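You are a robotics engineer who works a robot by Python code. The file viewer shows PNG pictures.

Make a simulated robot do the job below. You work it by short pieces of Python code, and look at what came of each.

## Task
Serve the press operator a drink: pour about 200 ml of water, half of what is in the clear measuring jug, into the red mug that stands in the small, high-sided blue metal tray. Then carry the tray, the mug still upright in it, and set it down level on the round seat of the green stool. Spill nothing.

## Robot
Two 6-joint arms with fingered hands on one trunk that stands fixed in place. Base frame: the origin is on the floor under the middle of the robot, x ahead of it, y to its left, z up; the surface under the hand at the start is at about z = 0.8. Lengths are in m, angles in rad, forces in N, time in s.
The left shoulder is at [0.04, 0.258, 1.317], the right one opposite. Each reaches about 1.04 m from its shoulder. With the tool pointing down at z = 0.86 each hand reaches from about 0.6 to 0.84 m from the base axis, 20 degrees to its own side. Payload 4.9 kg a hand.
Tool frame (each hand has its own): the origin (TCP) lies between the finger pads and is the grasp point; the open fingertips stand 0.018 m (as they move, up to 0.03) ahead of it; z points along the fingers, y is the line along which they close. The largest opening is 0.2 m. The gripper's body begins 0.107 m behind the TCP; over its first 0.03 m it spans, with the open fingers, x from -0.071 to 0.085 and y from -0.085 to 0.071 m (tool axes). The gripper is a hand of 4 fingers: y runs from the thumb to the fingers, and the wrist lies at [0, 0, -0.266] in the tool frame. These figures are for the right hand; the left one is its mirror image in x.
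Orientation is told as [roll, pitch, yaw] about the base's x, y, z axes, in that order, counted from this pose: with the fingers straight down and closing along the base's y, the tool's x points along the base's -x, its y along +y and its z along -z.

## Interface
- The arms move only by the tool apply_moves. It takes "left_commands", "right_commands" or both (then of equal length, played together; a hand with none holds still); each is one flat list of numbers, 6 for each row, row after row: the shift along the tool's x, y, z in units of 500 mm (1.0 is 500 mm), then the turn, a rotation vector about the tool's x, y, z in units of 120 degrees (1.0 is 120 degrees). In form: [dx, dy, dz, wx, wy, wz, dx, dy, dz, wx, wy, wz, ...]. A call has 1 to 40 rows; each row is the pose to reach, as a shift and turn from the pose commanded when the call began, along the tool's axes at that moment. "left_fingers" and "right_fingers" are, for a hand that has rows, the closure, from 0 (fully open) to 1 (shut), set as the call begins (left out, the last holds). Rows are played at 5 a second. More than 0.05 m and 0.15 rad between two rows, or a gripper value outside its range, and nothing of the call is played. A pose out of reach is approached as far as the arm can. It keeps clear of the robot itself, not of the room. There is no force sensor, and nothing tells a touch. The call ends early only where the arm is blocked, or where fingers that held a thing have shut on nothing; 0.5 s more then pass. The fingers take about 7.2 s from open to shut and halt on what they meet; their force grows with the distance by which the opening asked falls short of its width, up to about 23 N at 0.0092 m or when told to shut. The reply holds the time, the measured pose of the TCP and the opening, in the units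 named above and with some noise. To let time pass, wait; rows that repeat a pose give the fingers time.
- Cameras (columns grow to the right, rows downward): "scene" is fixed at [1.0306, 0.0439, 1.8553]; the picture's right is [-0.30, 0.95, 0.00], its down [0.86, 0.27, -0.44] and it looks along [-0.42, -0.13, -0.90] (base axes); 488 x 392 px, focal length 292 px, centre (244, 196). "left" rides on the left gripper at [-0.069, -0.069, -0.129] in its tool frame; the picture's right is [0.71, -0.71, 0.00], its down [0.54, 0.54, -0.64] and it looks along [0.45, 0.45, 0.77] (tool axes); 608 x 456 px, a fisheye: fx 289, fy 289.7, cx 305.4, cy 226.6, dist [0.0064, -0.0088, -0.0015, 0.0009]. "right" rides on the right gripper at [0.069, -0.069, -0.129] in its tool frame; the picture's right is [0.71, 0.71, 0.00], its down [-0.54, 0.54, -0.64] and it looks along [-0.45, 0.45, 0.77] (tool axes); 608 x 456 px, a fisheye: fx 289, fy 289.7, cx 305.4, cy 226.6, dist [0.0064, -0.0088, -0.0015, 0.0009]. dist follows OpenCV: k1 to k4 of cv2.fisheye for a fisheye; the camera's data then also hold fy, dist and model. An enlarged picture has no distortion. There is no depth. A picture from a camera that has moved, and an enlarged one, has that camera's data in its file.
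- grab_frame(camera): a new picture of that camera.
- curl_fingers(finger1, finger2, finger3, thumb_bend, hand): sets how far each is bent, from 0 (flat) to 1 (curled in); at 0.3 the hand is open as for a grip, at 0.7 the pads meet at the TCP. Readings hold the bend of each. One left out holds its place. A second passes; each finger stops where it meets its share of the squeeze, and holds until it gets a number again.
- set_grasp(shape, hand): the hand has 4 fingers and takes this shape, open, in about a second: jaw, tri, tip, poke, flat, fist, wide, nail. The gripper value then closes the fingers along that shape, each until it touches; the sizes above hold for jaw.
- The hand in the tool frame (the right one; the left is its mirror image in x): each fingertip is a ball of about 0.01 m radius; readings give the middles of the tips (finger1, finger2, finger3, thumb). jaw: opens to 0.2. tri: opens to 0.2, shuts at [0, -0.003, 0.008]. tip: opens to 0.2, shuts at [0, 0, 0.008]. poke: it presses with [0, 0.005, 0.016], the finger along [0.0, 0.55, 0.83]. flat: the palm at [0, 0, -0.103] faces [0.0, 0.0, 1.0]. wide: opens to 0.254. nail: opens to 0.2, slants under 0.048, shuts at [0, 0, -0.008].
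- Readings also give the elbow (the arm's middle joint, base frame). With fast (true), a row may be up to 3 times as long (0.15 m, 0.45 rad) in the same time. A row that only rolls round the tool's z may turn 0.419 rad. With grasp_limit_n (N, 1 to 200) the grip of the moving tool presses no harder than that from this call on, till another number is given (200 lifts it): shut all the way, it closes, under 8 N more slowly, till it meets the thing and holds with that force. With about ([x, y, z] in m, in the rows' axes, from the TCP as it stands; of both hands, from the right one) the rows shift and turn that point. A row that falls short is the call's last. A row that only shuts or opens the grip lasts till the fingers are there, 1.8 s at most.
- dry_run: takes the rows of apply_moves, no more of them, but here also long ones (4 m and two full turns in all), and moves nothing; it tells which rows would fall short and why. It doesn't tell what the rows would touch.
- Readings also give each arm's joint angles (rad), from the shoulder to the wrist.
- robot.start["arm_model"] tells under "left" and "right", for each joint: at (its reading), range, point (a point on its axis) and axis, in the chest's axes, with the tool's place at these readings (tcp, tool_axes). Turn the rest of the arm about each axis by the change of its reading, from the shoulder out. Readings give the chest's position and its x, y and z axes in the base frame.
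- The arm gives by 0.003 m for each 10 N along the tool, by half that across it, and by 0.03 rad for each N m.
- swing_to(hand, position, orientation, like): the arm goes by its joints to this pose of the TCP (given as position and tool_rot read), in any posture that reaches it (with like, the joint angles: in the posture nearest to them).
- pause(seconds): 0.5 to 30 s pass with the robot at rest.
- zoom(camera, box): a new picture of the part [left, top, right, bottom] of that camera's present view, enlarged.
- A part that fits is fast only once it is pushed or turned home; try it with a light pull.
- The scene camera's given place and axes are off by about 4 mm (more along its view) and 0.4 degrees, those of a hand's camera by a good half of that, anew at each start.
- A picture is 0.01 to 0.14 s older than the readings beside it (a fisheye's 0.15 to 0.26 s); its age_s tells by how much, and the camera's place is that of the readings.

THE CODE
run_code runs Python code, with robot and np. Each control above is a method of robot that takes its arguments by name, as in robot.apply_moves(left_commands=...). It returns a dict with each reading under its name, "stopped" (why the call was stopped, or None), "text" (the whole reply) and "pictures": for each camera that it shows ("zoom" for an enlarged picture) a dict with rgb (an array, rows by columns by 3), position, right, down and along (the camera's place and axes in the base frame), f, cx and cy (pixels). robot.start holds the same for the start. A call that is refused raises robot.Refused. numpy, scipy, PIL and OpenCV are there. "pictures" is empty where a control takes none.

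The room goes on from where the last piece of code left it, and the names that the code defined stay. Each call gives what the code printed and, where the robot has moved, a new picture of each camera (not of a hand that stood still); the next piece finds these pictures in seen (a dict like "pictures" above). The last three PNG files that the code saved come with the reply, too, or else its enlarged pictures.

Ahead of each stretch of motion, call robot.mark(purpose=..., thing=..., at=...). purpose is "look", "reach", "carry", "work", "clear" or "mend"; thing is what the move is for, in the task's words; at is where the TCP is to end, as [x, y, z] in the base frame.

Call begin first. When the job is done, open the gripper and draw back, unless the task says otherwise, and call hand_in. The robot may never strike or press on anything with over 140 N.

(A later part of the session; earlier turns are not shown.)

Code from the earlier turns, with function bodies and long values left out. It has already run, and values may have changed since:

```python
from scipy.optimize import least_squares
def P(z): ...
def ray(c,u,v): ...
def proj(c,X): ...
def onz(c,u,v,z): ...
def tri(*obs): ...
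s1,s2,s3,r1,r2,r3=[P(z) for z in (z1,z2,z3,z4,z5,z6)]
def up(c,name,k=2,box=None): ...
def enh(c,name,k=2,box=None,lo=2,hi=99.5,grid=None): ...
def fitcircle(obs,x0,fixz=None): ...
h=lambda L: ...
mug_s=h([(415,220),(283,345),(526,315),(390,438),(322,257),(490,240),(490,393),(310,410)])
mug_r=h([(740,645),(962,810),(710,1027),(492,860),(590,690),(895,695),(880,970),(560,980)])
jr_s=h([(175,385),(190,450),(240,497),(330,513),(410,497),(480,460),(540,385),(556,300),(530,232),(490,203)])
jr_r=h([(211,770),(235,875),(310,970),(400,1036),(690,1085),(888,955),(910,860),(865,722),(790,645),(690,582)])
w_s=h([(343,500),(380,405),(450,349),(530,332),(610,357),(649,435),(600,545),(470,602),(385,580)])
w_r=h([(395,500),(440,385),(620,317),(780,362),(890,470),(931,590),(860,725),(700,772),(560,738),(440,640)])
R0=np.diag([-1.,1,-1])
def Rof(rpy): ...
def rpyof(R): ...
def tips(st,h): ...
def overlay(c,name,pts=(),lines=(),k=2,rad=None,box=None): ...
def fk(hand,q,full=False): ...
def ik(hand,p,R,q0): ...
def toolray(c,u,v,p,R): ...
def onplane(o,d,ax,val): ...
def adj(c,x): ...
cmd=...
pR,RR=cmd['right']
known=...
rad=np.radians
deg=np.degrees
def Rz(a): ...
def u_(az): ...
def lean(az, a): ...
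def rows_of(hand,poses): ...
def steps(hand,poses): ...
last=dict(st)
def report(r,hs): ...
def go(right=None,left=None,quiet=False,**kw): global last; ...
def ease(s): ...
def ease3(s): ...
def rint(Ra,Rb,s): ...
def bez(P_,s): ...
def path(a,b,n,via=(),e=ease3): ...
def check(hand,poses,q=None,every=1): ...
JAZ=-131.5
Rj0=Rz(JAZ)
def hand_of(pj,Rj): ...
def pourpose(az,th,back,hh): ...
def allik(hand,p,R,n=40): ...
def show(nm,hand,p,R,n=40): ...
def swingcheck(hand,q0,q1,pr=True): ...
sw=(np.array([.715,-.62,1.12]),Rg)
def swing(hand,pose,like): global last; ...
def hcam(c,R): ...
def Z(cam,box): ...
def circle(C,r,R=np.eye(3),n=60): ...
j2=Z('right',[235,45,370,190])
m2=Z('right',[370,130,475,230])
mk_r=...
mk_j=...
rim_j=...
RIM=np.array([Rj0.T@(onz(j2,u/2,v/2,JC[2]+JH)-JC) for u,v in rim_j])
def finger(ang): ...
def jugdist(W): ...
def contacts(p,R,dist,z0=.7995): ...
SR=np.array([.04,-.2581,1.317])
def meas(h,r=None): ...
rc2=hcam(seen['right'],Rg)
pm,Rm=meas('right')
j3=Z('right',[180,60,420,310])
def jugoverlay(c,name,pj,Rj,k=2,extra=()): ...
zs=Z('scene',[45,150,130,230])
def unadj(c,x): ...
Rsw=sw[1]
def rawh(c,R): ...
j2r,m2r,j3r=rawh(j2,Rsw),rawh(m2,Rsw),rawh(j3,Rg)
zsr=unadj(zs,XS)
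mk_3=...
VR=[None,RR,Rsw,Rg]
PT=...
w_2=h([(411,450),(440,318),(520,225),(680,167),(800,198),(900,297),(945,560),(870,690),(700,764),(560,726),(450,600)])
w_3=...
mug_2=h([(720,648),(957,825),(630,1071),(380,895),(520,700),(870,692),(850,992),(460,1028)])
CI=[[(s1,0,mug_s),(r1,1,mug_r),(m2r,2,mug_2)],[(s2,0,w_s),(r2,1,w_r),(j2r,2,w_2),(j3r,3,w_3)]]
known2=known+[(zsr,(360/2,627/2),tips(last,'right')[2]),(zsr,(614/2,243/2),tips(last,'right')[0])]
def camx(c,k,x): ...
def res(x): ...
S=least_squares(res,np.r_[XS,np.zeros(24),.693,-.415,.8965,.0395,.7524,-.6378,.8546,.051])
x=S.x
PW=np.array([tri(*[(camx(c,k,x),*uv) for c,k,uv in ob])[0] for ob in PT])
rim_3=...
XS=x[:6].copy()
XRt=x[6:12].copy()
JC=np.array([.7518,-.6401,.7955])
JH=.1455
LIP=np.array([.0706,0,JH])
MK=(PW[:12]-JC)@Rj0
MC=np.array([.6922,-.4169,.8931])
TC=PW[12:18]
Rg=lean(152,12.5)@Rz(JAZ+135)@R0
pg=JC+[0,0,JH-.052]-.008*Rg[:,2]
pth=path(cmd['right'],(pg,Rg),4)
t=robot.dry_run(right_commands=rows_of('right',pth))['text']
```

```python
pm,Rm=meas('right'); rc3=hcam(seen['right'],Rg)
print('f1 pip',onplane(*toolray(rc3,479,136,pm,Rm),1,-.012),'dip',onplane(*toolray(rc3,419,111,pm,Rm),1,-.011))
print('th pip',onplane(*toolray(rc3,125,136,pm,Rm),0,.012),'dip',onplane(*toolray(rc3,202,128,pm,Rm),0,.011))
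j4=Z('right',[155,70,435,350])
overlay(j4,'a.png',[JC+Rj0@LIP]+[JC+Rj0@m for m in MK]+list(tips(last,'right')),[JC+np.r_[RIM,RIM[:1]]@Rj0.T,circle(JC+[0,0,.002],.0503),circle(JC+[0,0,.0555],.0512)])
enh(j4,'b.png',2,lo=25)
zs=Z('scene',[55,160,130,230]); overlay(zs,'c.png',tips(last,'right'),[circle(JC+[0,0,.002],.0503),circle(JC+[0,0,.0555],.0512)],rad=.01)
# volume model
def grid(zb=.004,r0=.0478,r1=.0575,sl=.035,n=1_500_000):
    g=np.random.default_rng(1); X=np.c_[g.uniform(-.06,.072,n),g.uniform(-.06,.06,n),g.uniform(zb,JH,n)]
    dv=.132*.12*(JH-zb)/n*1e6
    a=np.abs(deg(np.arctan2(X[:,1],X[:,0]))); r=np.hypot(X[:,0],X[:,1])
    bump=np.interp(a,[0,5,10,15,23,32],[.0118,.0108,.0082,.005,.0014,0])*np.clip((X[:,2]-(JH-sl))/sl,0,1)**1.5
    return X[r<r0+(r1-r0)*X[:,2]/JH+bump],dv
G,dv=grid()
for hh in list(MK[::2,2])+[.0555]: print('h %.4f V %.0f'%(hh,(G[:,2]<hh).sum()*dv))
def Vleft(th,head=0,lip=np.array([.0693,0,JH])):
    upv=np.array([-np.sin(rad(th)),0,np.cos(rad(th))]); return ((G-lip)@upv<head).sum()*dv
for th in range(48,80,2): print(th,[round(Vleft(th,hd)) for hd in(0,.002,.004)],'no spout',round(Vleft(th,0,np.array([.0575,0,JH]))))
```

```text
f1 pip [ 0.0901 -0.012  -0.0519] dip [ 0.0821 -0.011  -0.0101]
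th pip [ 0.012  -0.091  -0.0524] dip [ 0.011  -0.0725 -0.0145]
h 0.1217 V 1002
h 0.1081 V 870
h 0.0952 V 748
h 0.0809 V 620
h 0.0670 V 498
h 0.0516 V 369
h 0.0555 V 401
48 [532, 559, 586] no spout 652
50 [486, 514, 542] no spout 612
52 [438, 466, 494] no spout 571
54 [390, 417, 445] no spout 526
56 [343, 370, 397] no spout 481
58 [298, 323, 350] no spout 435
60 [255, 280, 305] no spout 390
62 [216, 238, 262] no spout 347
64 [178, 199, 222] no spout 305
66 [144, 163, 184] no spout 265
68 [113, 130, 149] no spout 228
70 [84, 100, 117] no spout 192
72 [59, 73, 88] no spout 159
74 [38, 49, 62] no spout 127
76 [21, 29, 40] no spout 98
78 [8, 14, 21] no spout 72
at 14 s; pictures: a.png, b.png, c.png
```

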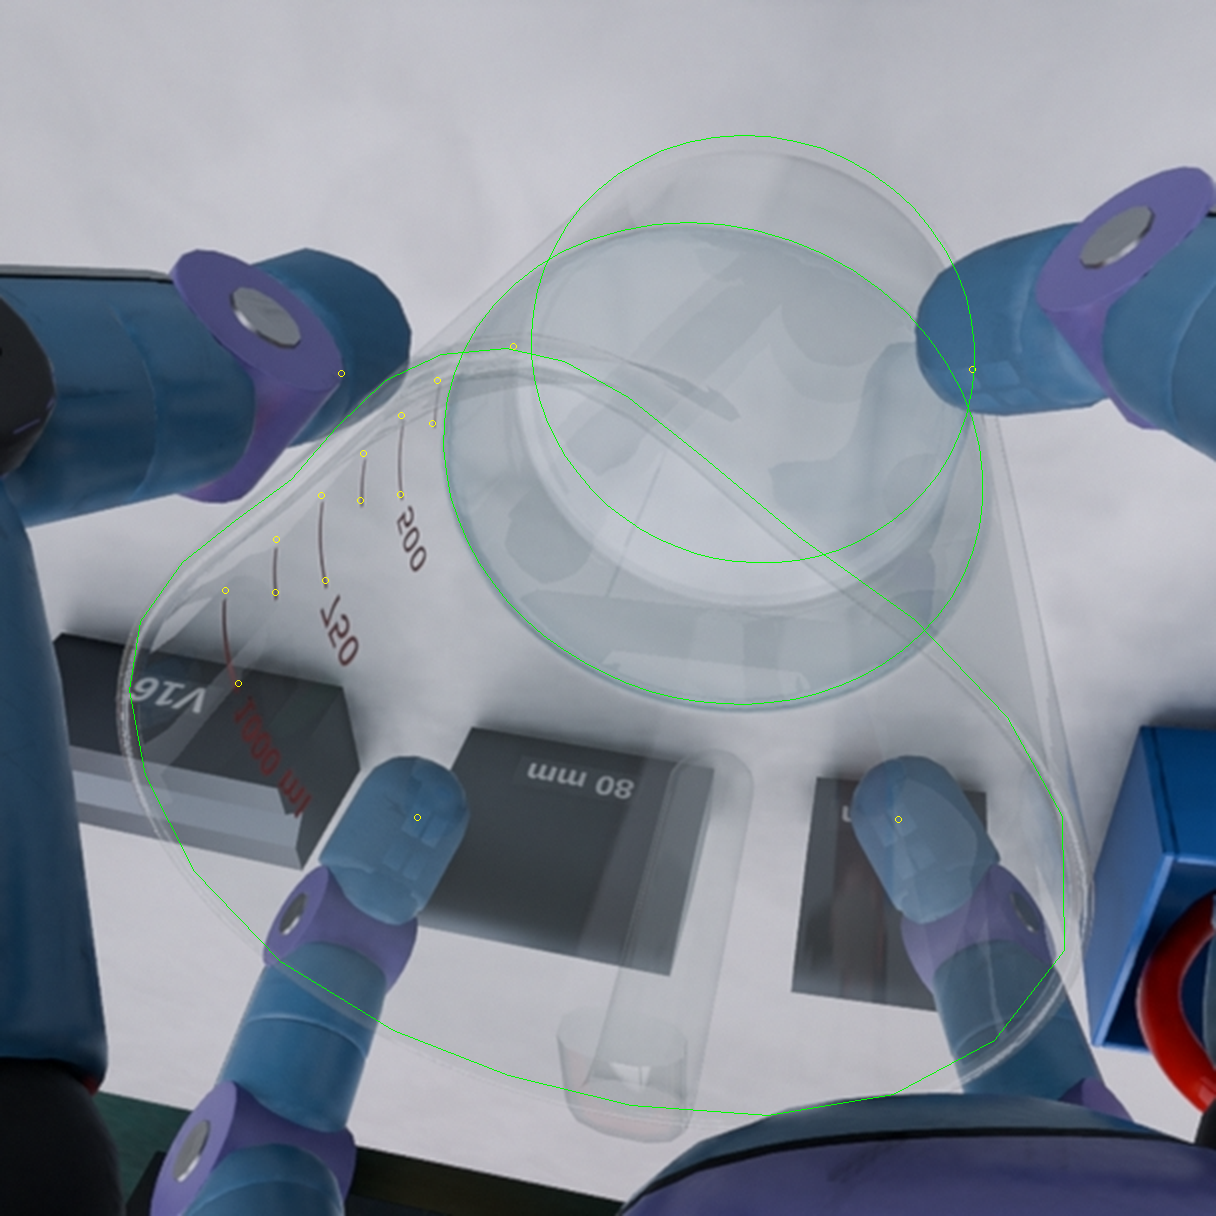

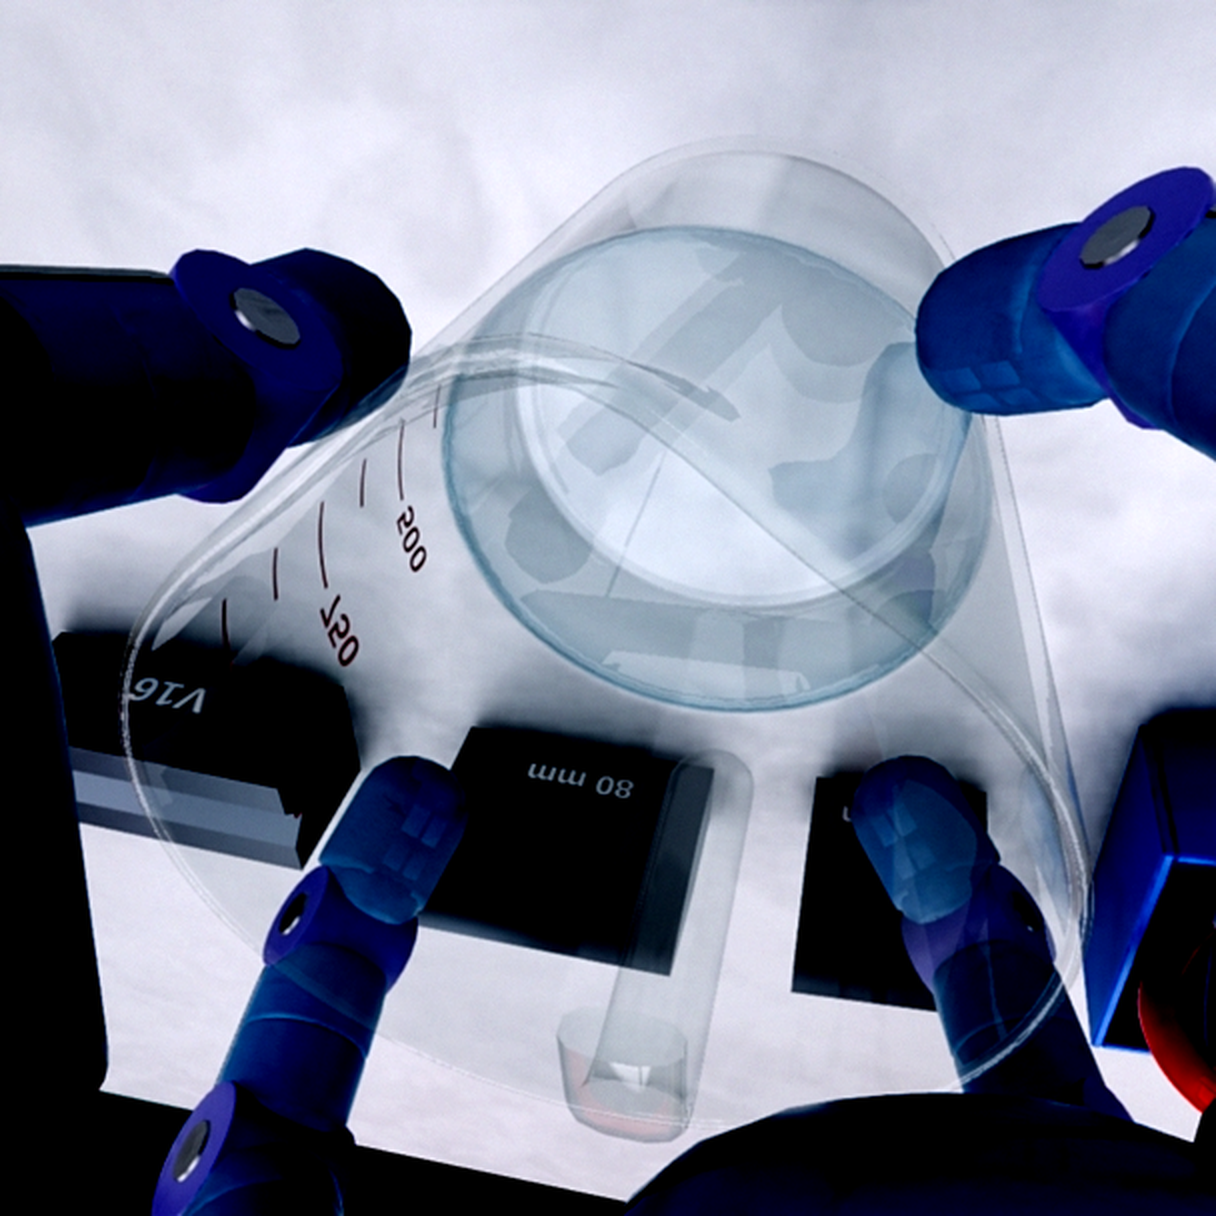

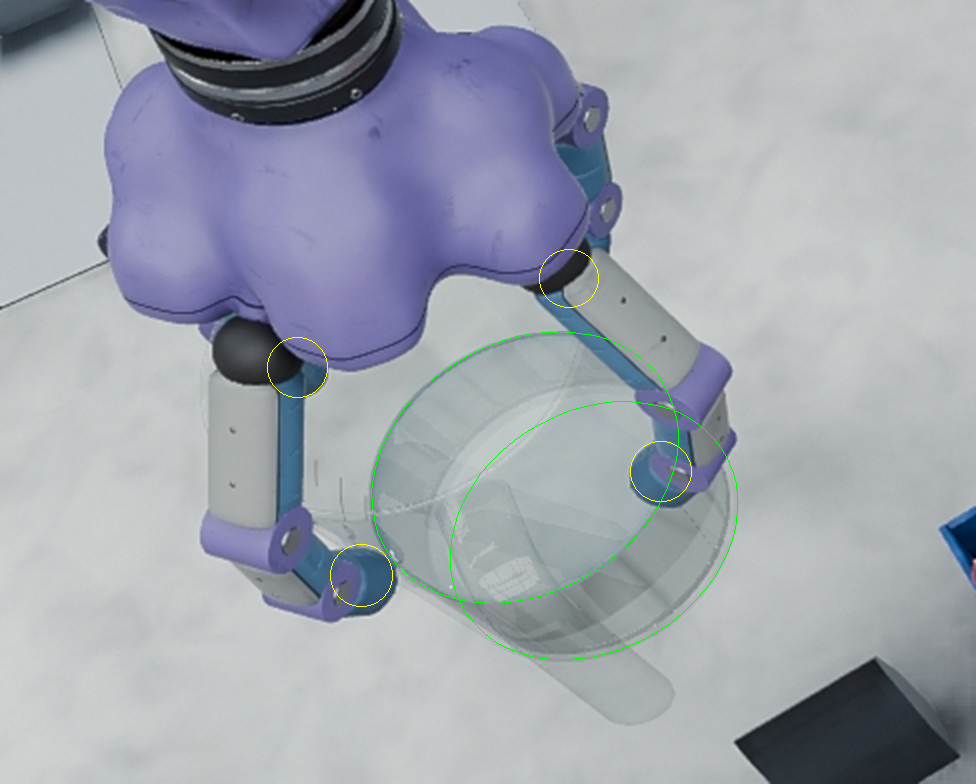

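```python
Tp=Rj0.T@(pg-JC); TR=Rj0.T@Rg; ZT=.7955
def seg(a,b,n=25): return np.linspace(a,b,n)
TCc=TC[:4].mean(0); TAZ=deg(np.arctan2(*((TC[1]+TC[3]-TC[0]-TC[2])[1::-1]))); print(TCc,TAZ)
hd=np.array([MC*[1,1,0]-(.04+.033*np.cos(t))*u_(TAZ)+w*u_(TAZ+90)+[0,0,ZT+.055+.036*np.sin(t)] for t in np.linspace(0,1.57,12) for w in(-.007,.007)])
OBS={'mug':circle(MC,.0396),'handle':hd,'tray':np.r_[seg(TC[0],TC[1]),seg(TC[1],TC[3]),seg(TC[3],TC[2]),seg(TC[2],TC[0])],
     'punch':np.r_[seg(PW[19],PW[20]),seg(PW[19]+.03*u_(-37),PW[19]+.12*u_(-37))]}
def jugclear(pj,Rj):
    out={}
    for k,W in OBS.items():
        L=(W-pj)@Rj; r=np.hypot(L[:,0],L[:,1]); hh=np.clip(L[:,2],0,JH); a=np.abs(deg(np.arctan2(L[:,1],L[:,0])))
        bump=np.interp(a,[0,5,10,15,23,32],[.0118,.0108,.0082,.005,.0014,0])*np.clip((hh-(JH-.035))/.035,0,1)
        d=np.hypot(np.maximum(r-(.0503+.01*hh/JH+bump),0),L[:,2]-hh)
        dh=np.linalg.norm(L-np.clip(L,[-.1,-.013,.025],[-.05,.013,.135]),axis=1)
        out[k]=round(float(min(d.min(),dh.min())),3)
    return out
PAZ=180
def sstep(s,a,b): return ease3(np.clip((s-a)/(b-a),0,1))
GP=np.array([0,0,.06])   # the path is laid for the middle of the jug
def carry(s,pe,Re,the):
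    az=(JAZ+360)+(PAZ-JAZ-360)*sstep(s,.15,.85); th=the*sstep(s,.35,1.12)/sstep(1,.35,1.12)
    Rj=lean(az,th)@Rz(az); a=JC+GP; b=pe+Re@GP
    c=bez([a,a+[0,0,.10],a+[-.01,.0,.19],b+[-.02,-.03,.10],b+[-.005,0,.05],b],s)
    return c-Rj@GP,Rj
pe,Re=pourpose(PAZ,46,.016,.04)
N=30; JP=[carry(ease3(i/N),pe,Re,46) for i in range(1,N+1)]
for i,j in enumerate(JP):
    if i%2: print(i,j[0],'tilt %.0f'%deg(np.arccos(j[1][2,2])),jugclear(*j))
pth=[hand_of(*j) for j in JP]; print(steps('right',pth)); q=check('right',pth,every=4)
print(robot.dry_run(right_commands=rows_of('right',pth))['text'])
for th in(52,56,60,64,70):
    j=pourpose(PAZ,th,.014,.022); p,R=hand_of(*j); print(th,jugclear(*j),'cam',p+R@[.069,-.069,-.129]-MC,'pip',p+R@[.09,0,-.052]-MC,p+R@[0,-.09,-.052]-MC)
```

```text
[ 0.7055 -0.4286  0.8397] 143.1356611071211
1 [ 0.7518 -0.6401  0.8019] tilt 0 {'mug': 0.135, 'handle': 0.109, 'tray': 0.089, 'punch': 0.042}
3 [ 0.7516 -0.6399  0.8194] tilt 0 {'mug': 0.136, 'handle': 0.109, 'tray': 0.09, 'punch': 0.042}
5 [ 0.7515 -0.6382  0.8454] tilt 0 {'mug': 0.136, 'handle': 0.109, 'tray': 0.09, 'punch': 0.042}
7 [ 0.7521 -0.6321  0.8755] tilt 0 {'mug': 0.132, 'handle': 0.112, 'tray': 0.091, 'punch': 0.052}
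9 [ 0.7547 -0.6176  0.9047] tilt 0 {'mug': 0.121, 'handle': 0.11, 'tray': 0.096, 'punch': 0.071}
11 [ 0.7605 -0.5924  0.9278] tilt 0 {'mug': 0.104, 'handle': 0.098, 'tray': 0.1, 'punch': 0.081}
13 [ 0.7717 -0.5564  0.9414] tilt 2 {'mug': 0.086, 'handle': 0.083, 'tray': 0.104, 'punch': 0.082}
15 [ 0.7891 -0.515   0.9447] tilt 8 {'mug': 0.068, 'handle': 0.067, 'tray': 0.1, 'punch': 0.082}
17 [ 0.8094 -0.4773  0.9395] tilt 16 {'mug': 0.055, 'handle': 0.053, 'tray': 0.087, 'punch': 0.066}
19 [ 0.8282 -0.449   0.929 ] tilt 25 {'mug': 0.055, 'handle': 0.048, 'tray': 0.069, 'punch': 0.049}
21 [ 0.8429 -0.4311  0.9163] tilt 33 {'mug': 0.053, 'handle': 0.052, 'tray': 0.053, 'punch': 0.048}
23 [ 0.8527 -0.4214  0.9036] tilt 39 {'mug': 0.045, 'handle': 0.049, 'tray': 0.047, 'punch': 0.052}
25 [ 0.8583 -0.4177  0.8928] tilt 43 {'mug': 0.036, 'handle': 0.041, 'tray': 0.043, 'punch': 0.05}
27 [ 0.8611 -0.417   0.8855] tilt 45 {'mug': 0.028, 'handle': 0.035, 'tray': 0.038, 'punch': 0.046}
29 [ 0.8619 -0.4169  0.8828] tilt 46 {'mug': 0.026, 'handle': 0.033, 'tray': 0.036, 'punch': 0.045}
(np.float64(0.02), 0.1094)
0 [ 0.7503 -0.6393  0.8984] q [ 1.06  0.5   0.47  0.71 -1.63 -1.58] e 0.0000 elbow [ 0.34 -0.44  1.19] wrist [ 0.7  -0.61  1.16]
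4 [ 0.75   -0.6386  0.9329] q [ 1.05  0.51  0.57  0.77 -1.75 -1.52] e 0.0000 elbow [ 0.34 -0.44  1.18] wrist [ 0.7  -0.61  1.19]
8 [ 0.7515 -0.6253  0.9918] q [ 1.06  0.51  0.71  0.86 -1.95 -1.37] e 0.0000 elbow [ 0.34 -0.44  1.19] wrist [ 0.7  -0.6   1.25]
12 [ 0.763  -0.575   1.0373] q [ 1.08  0.43  0.82  0.87 -2.14 -0.98] e 0.0000 elbow [ 0.35 -0.41  1.19] wrist [ 0.72 -0.54  1.3 ]
16 [ 0.7777 -0.4989  1.0419] q [ 0.93  0.36  1.11  0.9  -2.15 -0.47] e 0.0000 elbow [ 0.34 -0.39  1.13] wrist [ 0.7  -0.46  1.29]
20 [ 0.7863 -0.4382  1.0109] q [ 0.67  0.28  1.43  0.66 -1.85 -0.25] e 0.0000 elbow [ 0.29 -0.36  1.06] wrist [ 0.65 -0.39  1.23]
24 [ 0.7886 -0.4173  0.9736] q [ 0.48  0.25  1.55  0.47 -1.5  -0.29] e 0.0000 elbow [ 0.24 -0.35  1.01] wrist [ 0.61 -0.36  1.16]
28 [ 0.7887 -0.4152  0.9538] q [ 0.41  0.25  1.56  0.39 -1.33 -0.32] e 0.0000 elbow [ 0.21 -0.35  1.  ] wrist [ 0.59 -0.36  1.12]
29 [ 0.7887 -0.4152  0.9529] q [ 0.41  0.25  1.56  0.39 -1.33 -0.32] e 0.0000 elbow [ 0.21 -0.35  1.  ] wrist [ 0.59 -0.36  1.12]
every row is in reach
right fingertips at the last pose, as now bent (base frame): [[0.773, -0.374, 0.909], [0.832, -0.372, 0.976], [0.817, -0.462, 0.989], [0.76, -0.459, 0.921]]
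52 {'mug': 0.014, 'handle': 0.022, 'tray': 0.032, 'punch': 0.041} cam [-0.0673  0.0283  0.0427] pip [0.0246 0.0745 0.0193] [ 0.0031 -0.0499  0.0352]
56 {'mug': 0.016, 'handle': 0.025, 'tray': 0.039, 'punch': 0.045} cam [-0.0686  0.0283  0.037 ] pip [0.0248 0.0745 0.02  ] [ 0.0022 -0.0499  0.0344]
60 {'mug': 0.018, 'handle': 0.028, 'tray': 0.046, 'punch': 0.05} cam [-0.0694  0.0283  0.0312] pip [0.0249 0.0745 0.0208] [ 0.0013 -0.0499  0.0336]
64 {'mug': 0.02, 'handle': 0.03, 'tray': 0.053, 'punch': 0.055} cam [-0.0699  0.0283  0.0253] pip [0.0249 0.0745 0.0215] [ 0.0005 -0.0499  0.0326]
70 {'mug': 0.023, 'handle': 0.033, 'tray': 0.063, 'punch': 0.062} cam [-0.0697  0.0283  0.0165] pip [0.0249 0.0745 0.0227] [-0.0005 -0.0499  0.0312]
at 14 s; pictures: scene
```

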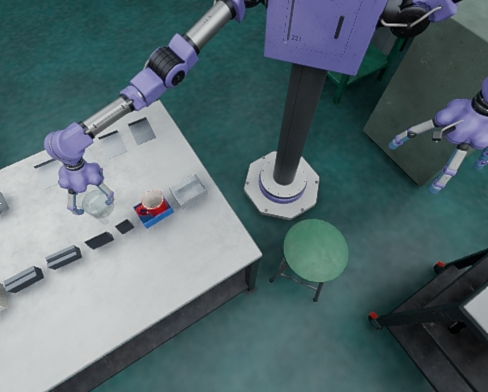

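```python
robot.mark(purpose='carry',thing='clear measuring jug',at=[float(v) for v in hand_of(pe,Re)[0]])
J1=JC+[-.001,.003,.07]
r=go(right=path(cmd['right'],hand_of(J1,Rj0),7)); print(r['right_fingertips'])
j5=Z('right',[155,70,435,350])
def jug_of(p,R): 
    Rj=R@TR.T; return p-Rj@Tp,Rj
pj,Rj=jug_of(*meas('right'))
jugoverlay(j5,'a.png',pj,Rj,extra=[circle(pj+[0,0,.0555],.0512)])
```

```text
right t 15.7 p [ 0.7484 -0.6353  0.9679] err [-0.0009  0.001   0.0011] rot err [ 0.0014 -0.0013  0.0014] w 0.1059 q [1.051, 0.518, 0.0, 0.653, 0.833, -1.866, -1.454] stopped None
[[0.0613, -0.0001, 0.0078], [0.0013, 0.066, 0.008], [-0.0643, 0.0001, 0.0087], [-0.0002, -0.0596, 0.0088]]
at 16 s; pictures: scene, right, a.png
```

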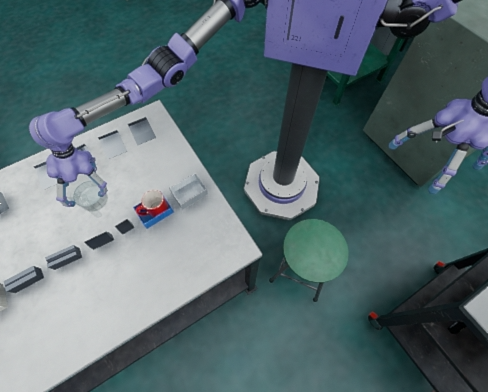

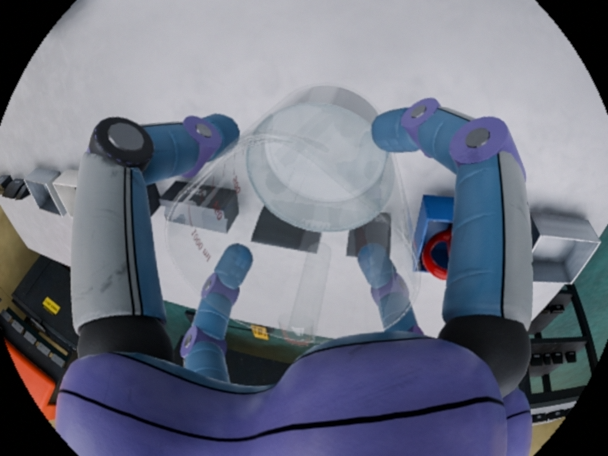

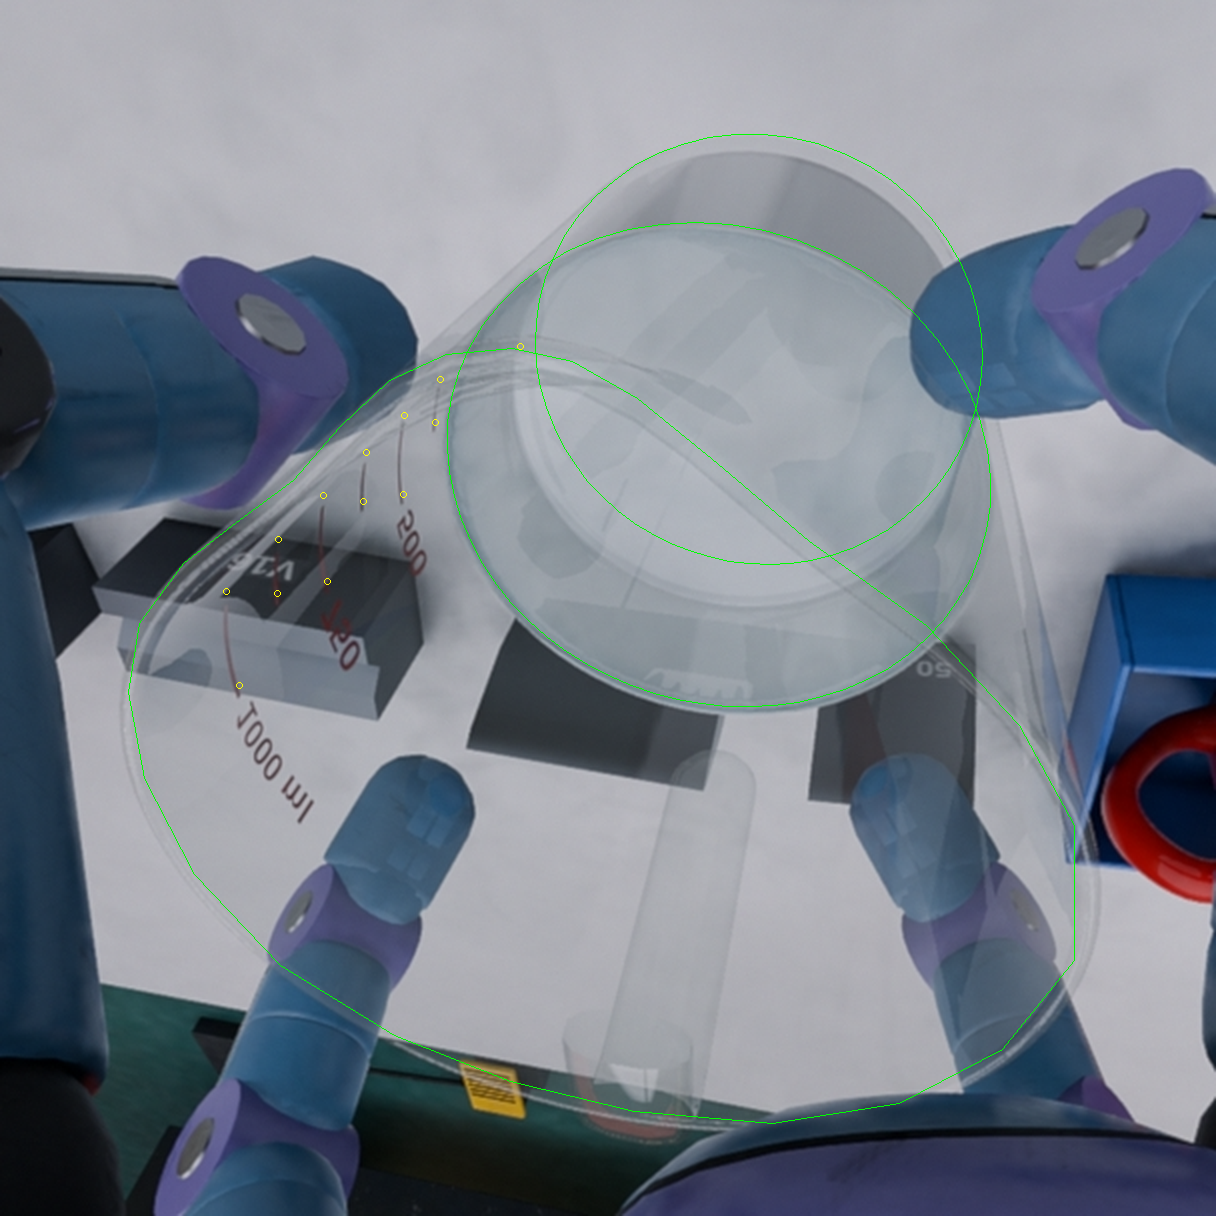

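```python
def carry2(s,pe,Re,the):
    az=(JAZ+360)+(PAZ-JAZ-360)*np.clip(s/.85,0,1)*(2-np.clip(s/.85,0,1))*0+ (PAZ-JAZ-360)*sstep(s,-.0,.85)
    th=the*sstep(s,.2,1.15)/sstep(1,.2,1.15)
    Rj=lean(az,th)@Rz(az); a=J1+GP; b=pe+Re@GP
    c=bez([a,a+[-.005,.02,.09],b+[-.02,-.04,.09],b+[-.005,0,.045],b],s)
    return c-Rj@GP,Rj
pe,Re=pourpose(PAZ,44,.016,.045)
N=23; JP=[carry2(ease3(i/N),pe,Re,44) for i in range(1,N+1)]
cl=[min(jugclear(*j).values()) for j in JP]; print(cl)
pth=[hand_of(*j) for j in JP]; print(steps('right',pth))
t=robot.dry_run(right_commands=rows_of('right',pth))['text']; print(t)
if 'every row' in t and min(cl)>.02:
    robot.mark(purpose='carry',thing='clear measuring jug',at=[float(v) for v in pth[-1][0]])
    r=go(right=pth); print(r['right_fingertips'])
    j6=Z('right',[155,70,435,350]); pj,Rj=jug_of(*meas('right'))
    jugoverlay(j6,'a.png',pj,Rj,extra=[circle(MC,.0396)])
    zs=Z('scene',[115,165,195,240]); jugoverlay(zs,'b.png',pj,Rj,extra=[circle(MC,.0396)])
```

```text
[0.05, 0.053, 0.056, 0.062, 0.068, 0.075, 0.074, 0.071, 0.071, 0.063, 0.055, 0.049, 0.043, 0.043, 0.044, 0.045, 0.045, 0.044, 0.039, 0.035, 0.031, 0.029, 0.028]
(np.float64(0.0217), 0.1192)
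every row is in reach
right fingertips at the last pose, as now bent (base frame): [[0.772, -0.374, 0.911], [0.834, -0.37, 0.976], [0.819, -0.461, 0.989], [0.76, -0.459, 0.925]]
right t 20.6 p [ 0.7902 -0.4151  0.9548] err [ 0.0008  0.0001 -0.0003] rot err [-0.0044  0.003  -0.0026] w 0.1055 q [0.438, 0.243, 0.0, 1.545, 0.408, -1.391, -0.311] stopped None
[[0.0627, 0.001, 0.0075], [0.0013, 0.066, 0.008], [-0.0631, 0.001, 0.0085], [-0.0002, -0.0596, 0.0088]]
at 21 s; pictures: scene, right, a.png, b.png
```

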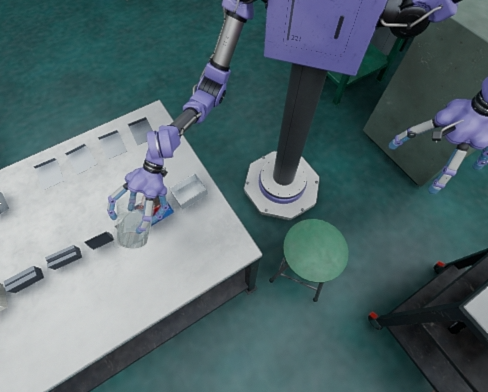

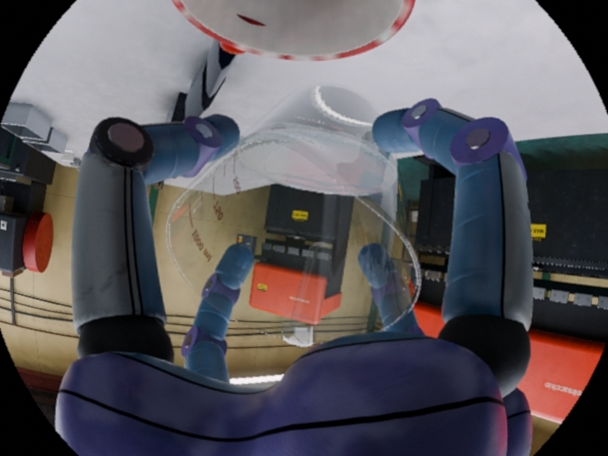

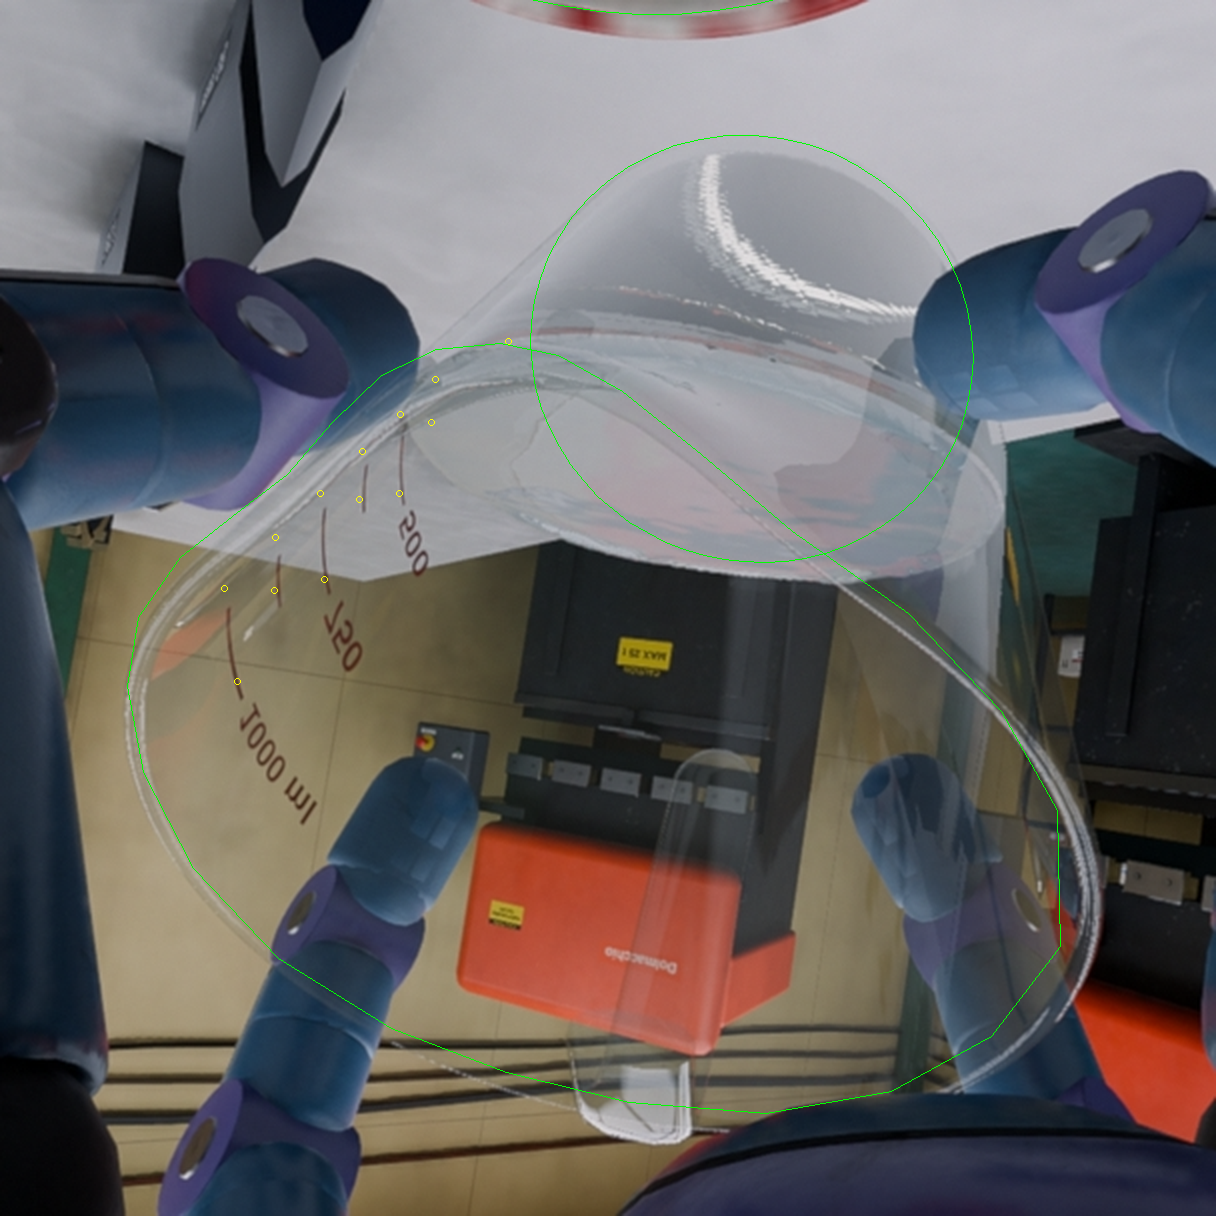

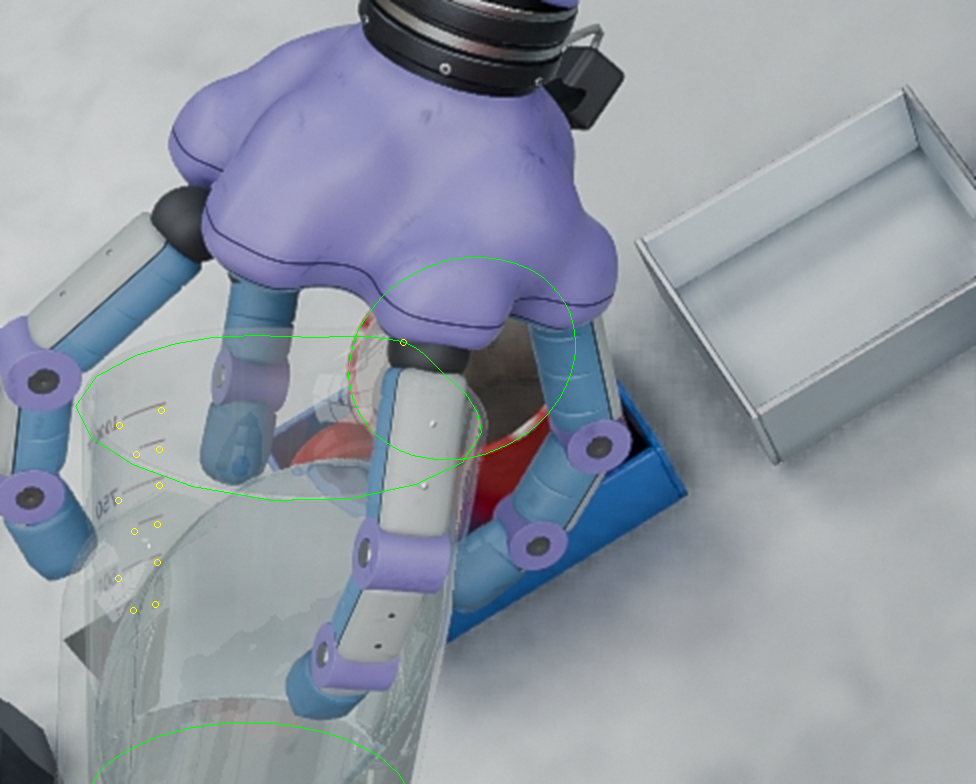

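```python
R6=cmd['right'][1].copy(); p6=cmd['right'][0].copy(); zs6=zs; last6=dict(last)
m6=Z('right',[165,0,425,200]); up(m6,'a.png',2)
zs6b=Z('scene',[110,190,170,250]); enh(zs6b,'b.png',3,lo=10)
enh(j6,'c.png',4,box=[40,130,340,380],lo=10)
```

```text
at 21 s; pictures: a.png, b.png, c.png
```

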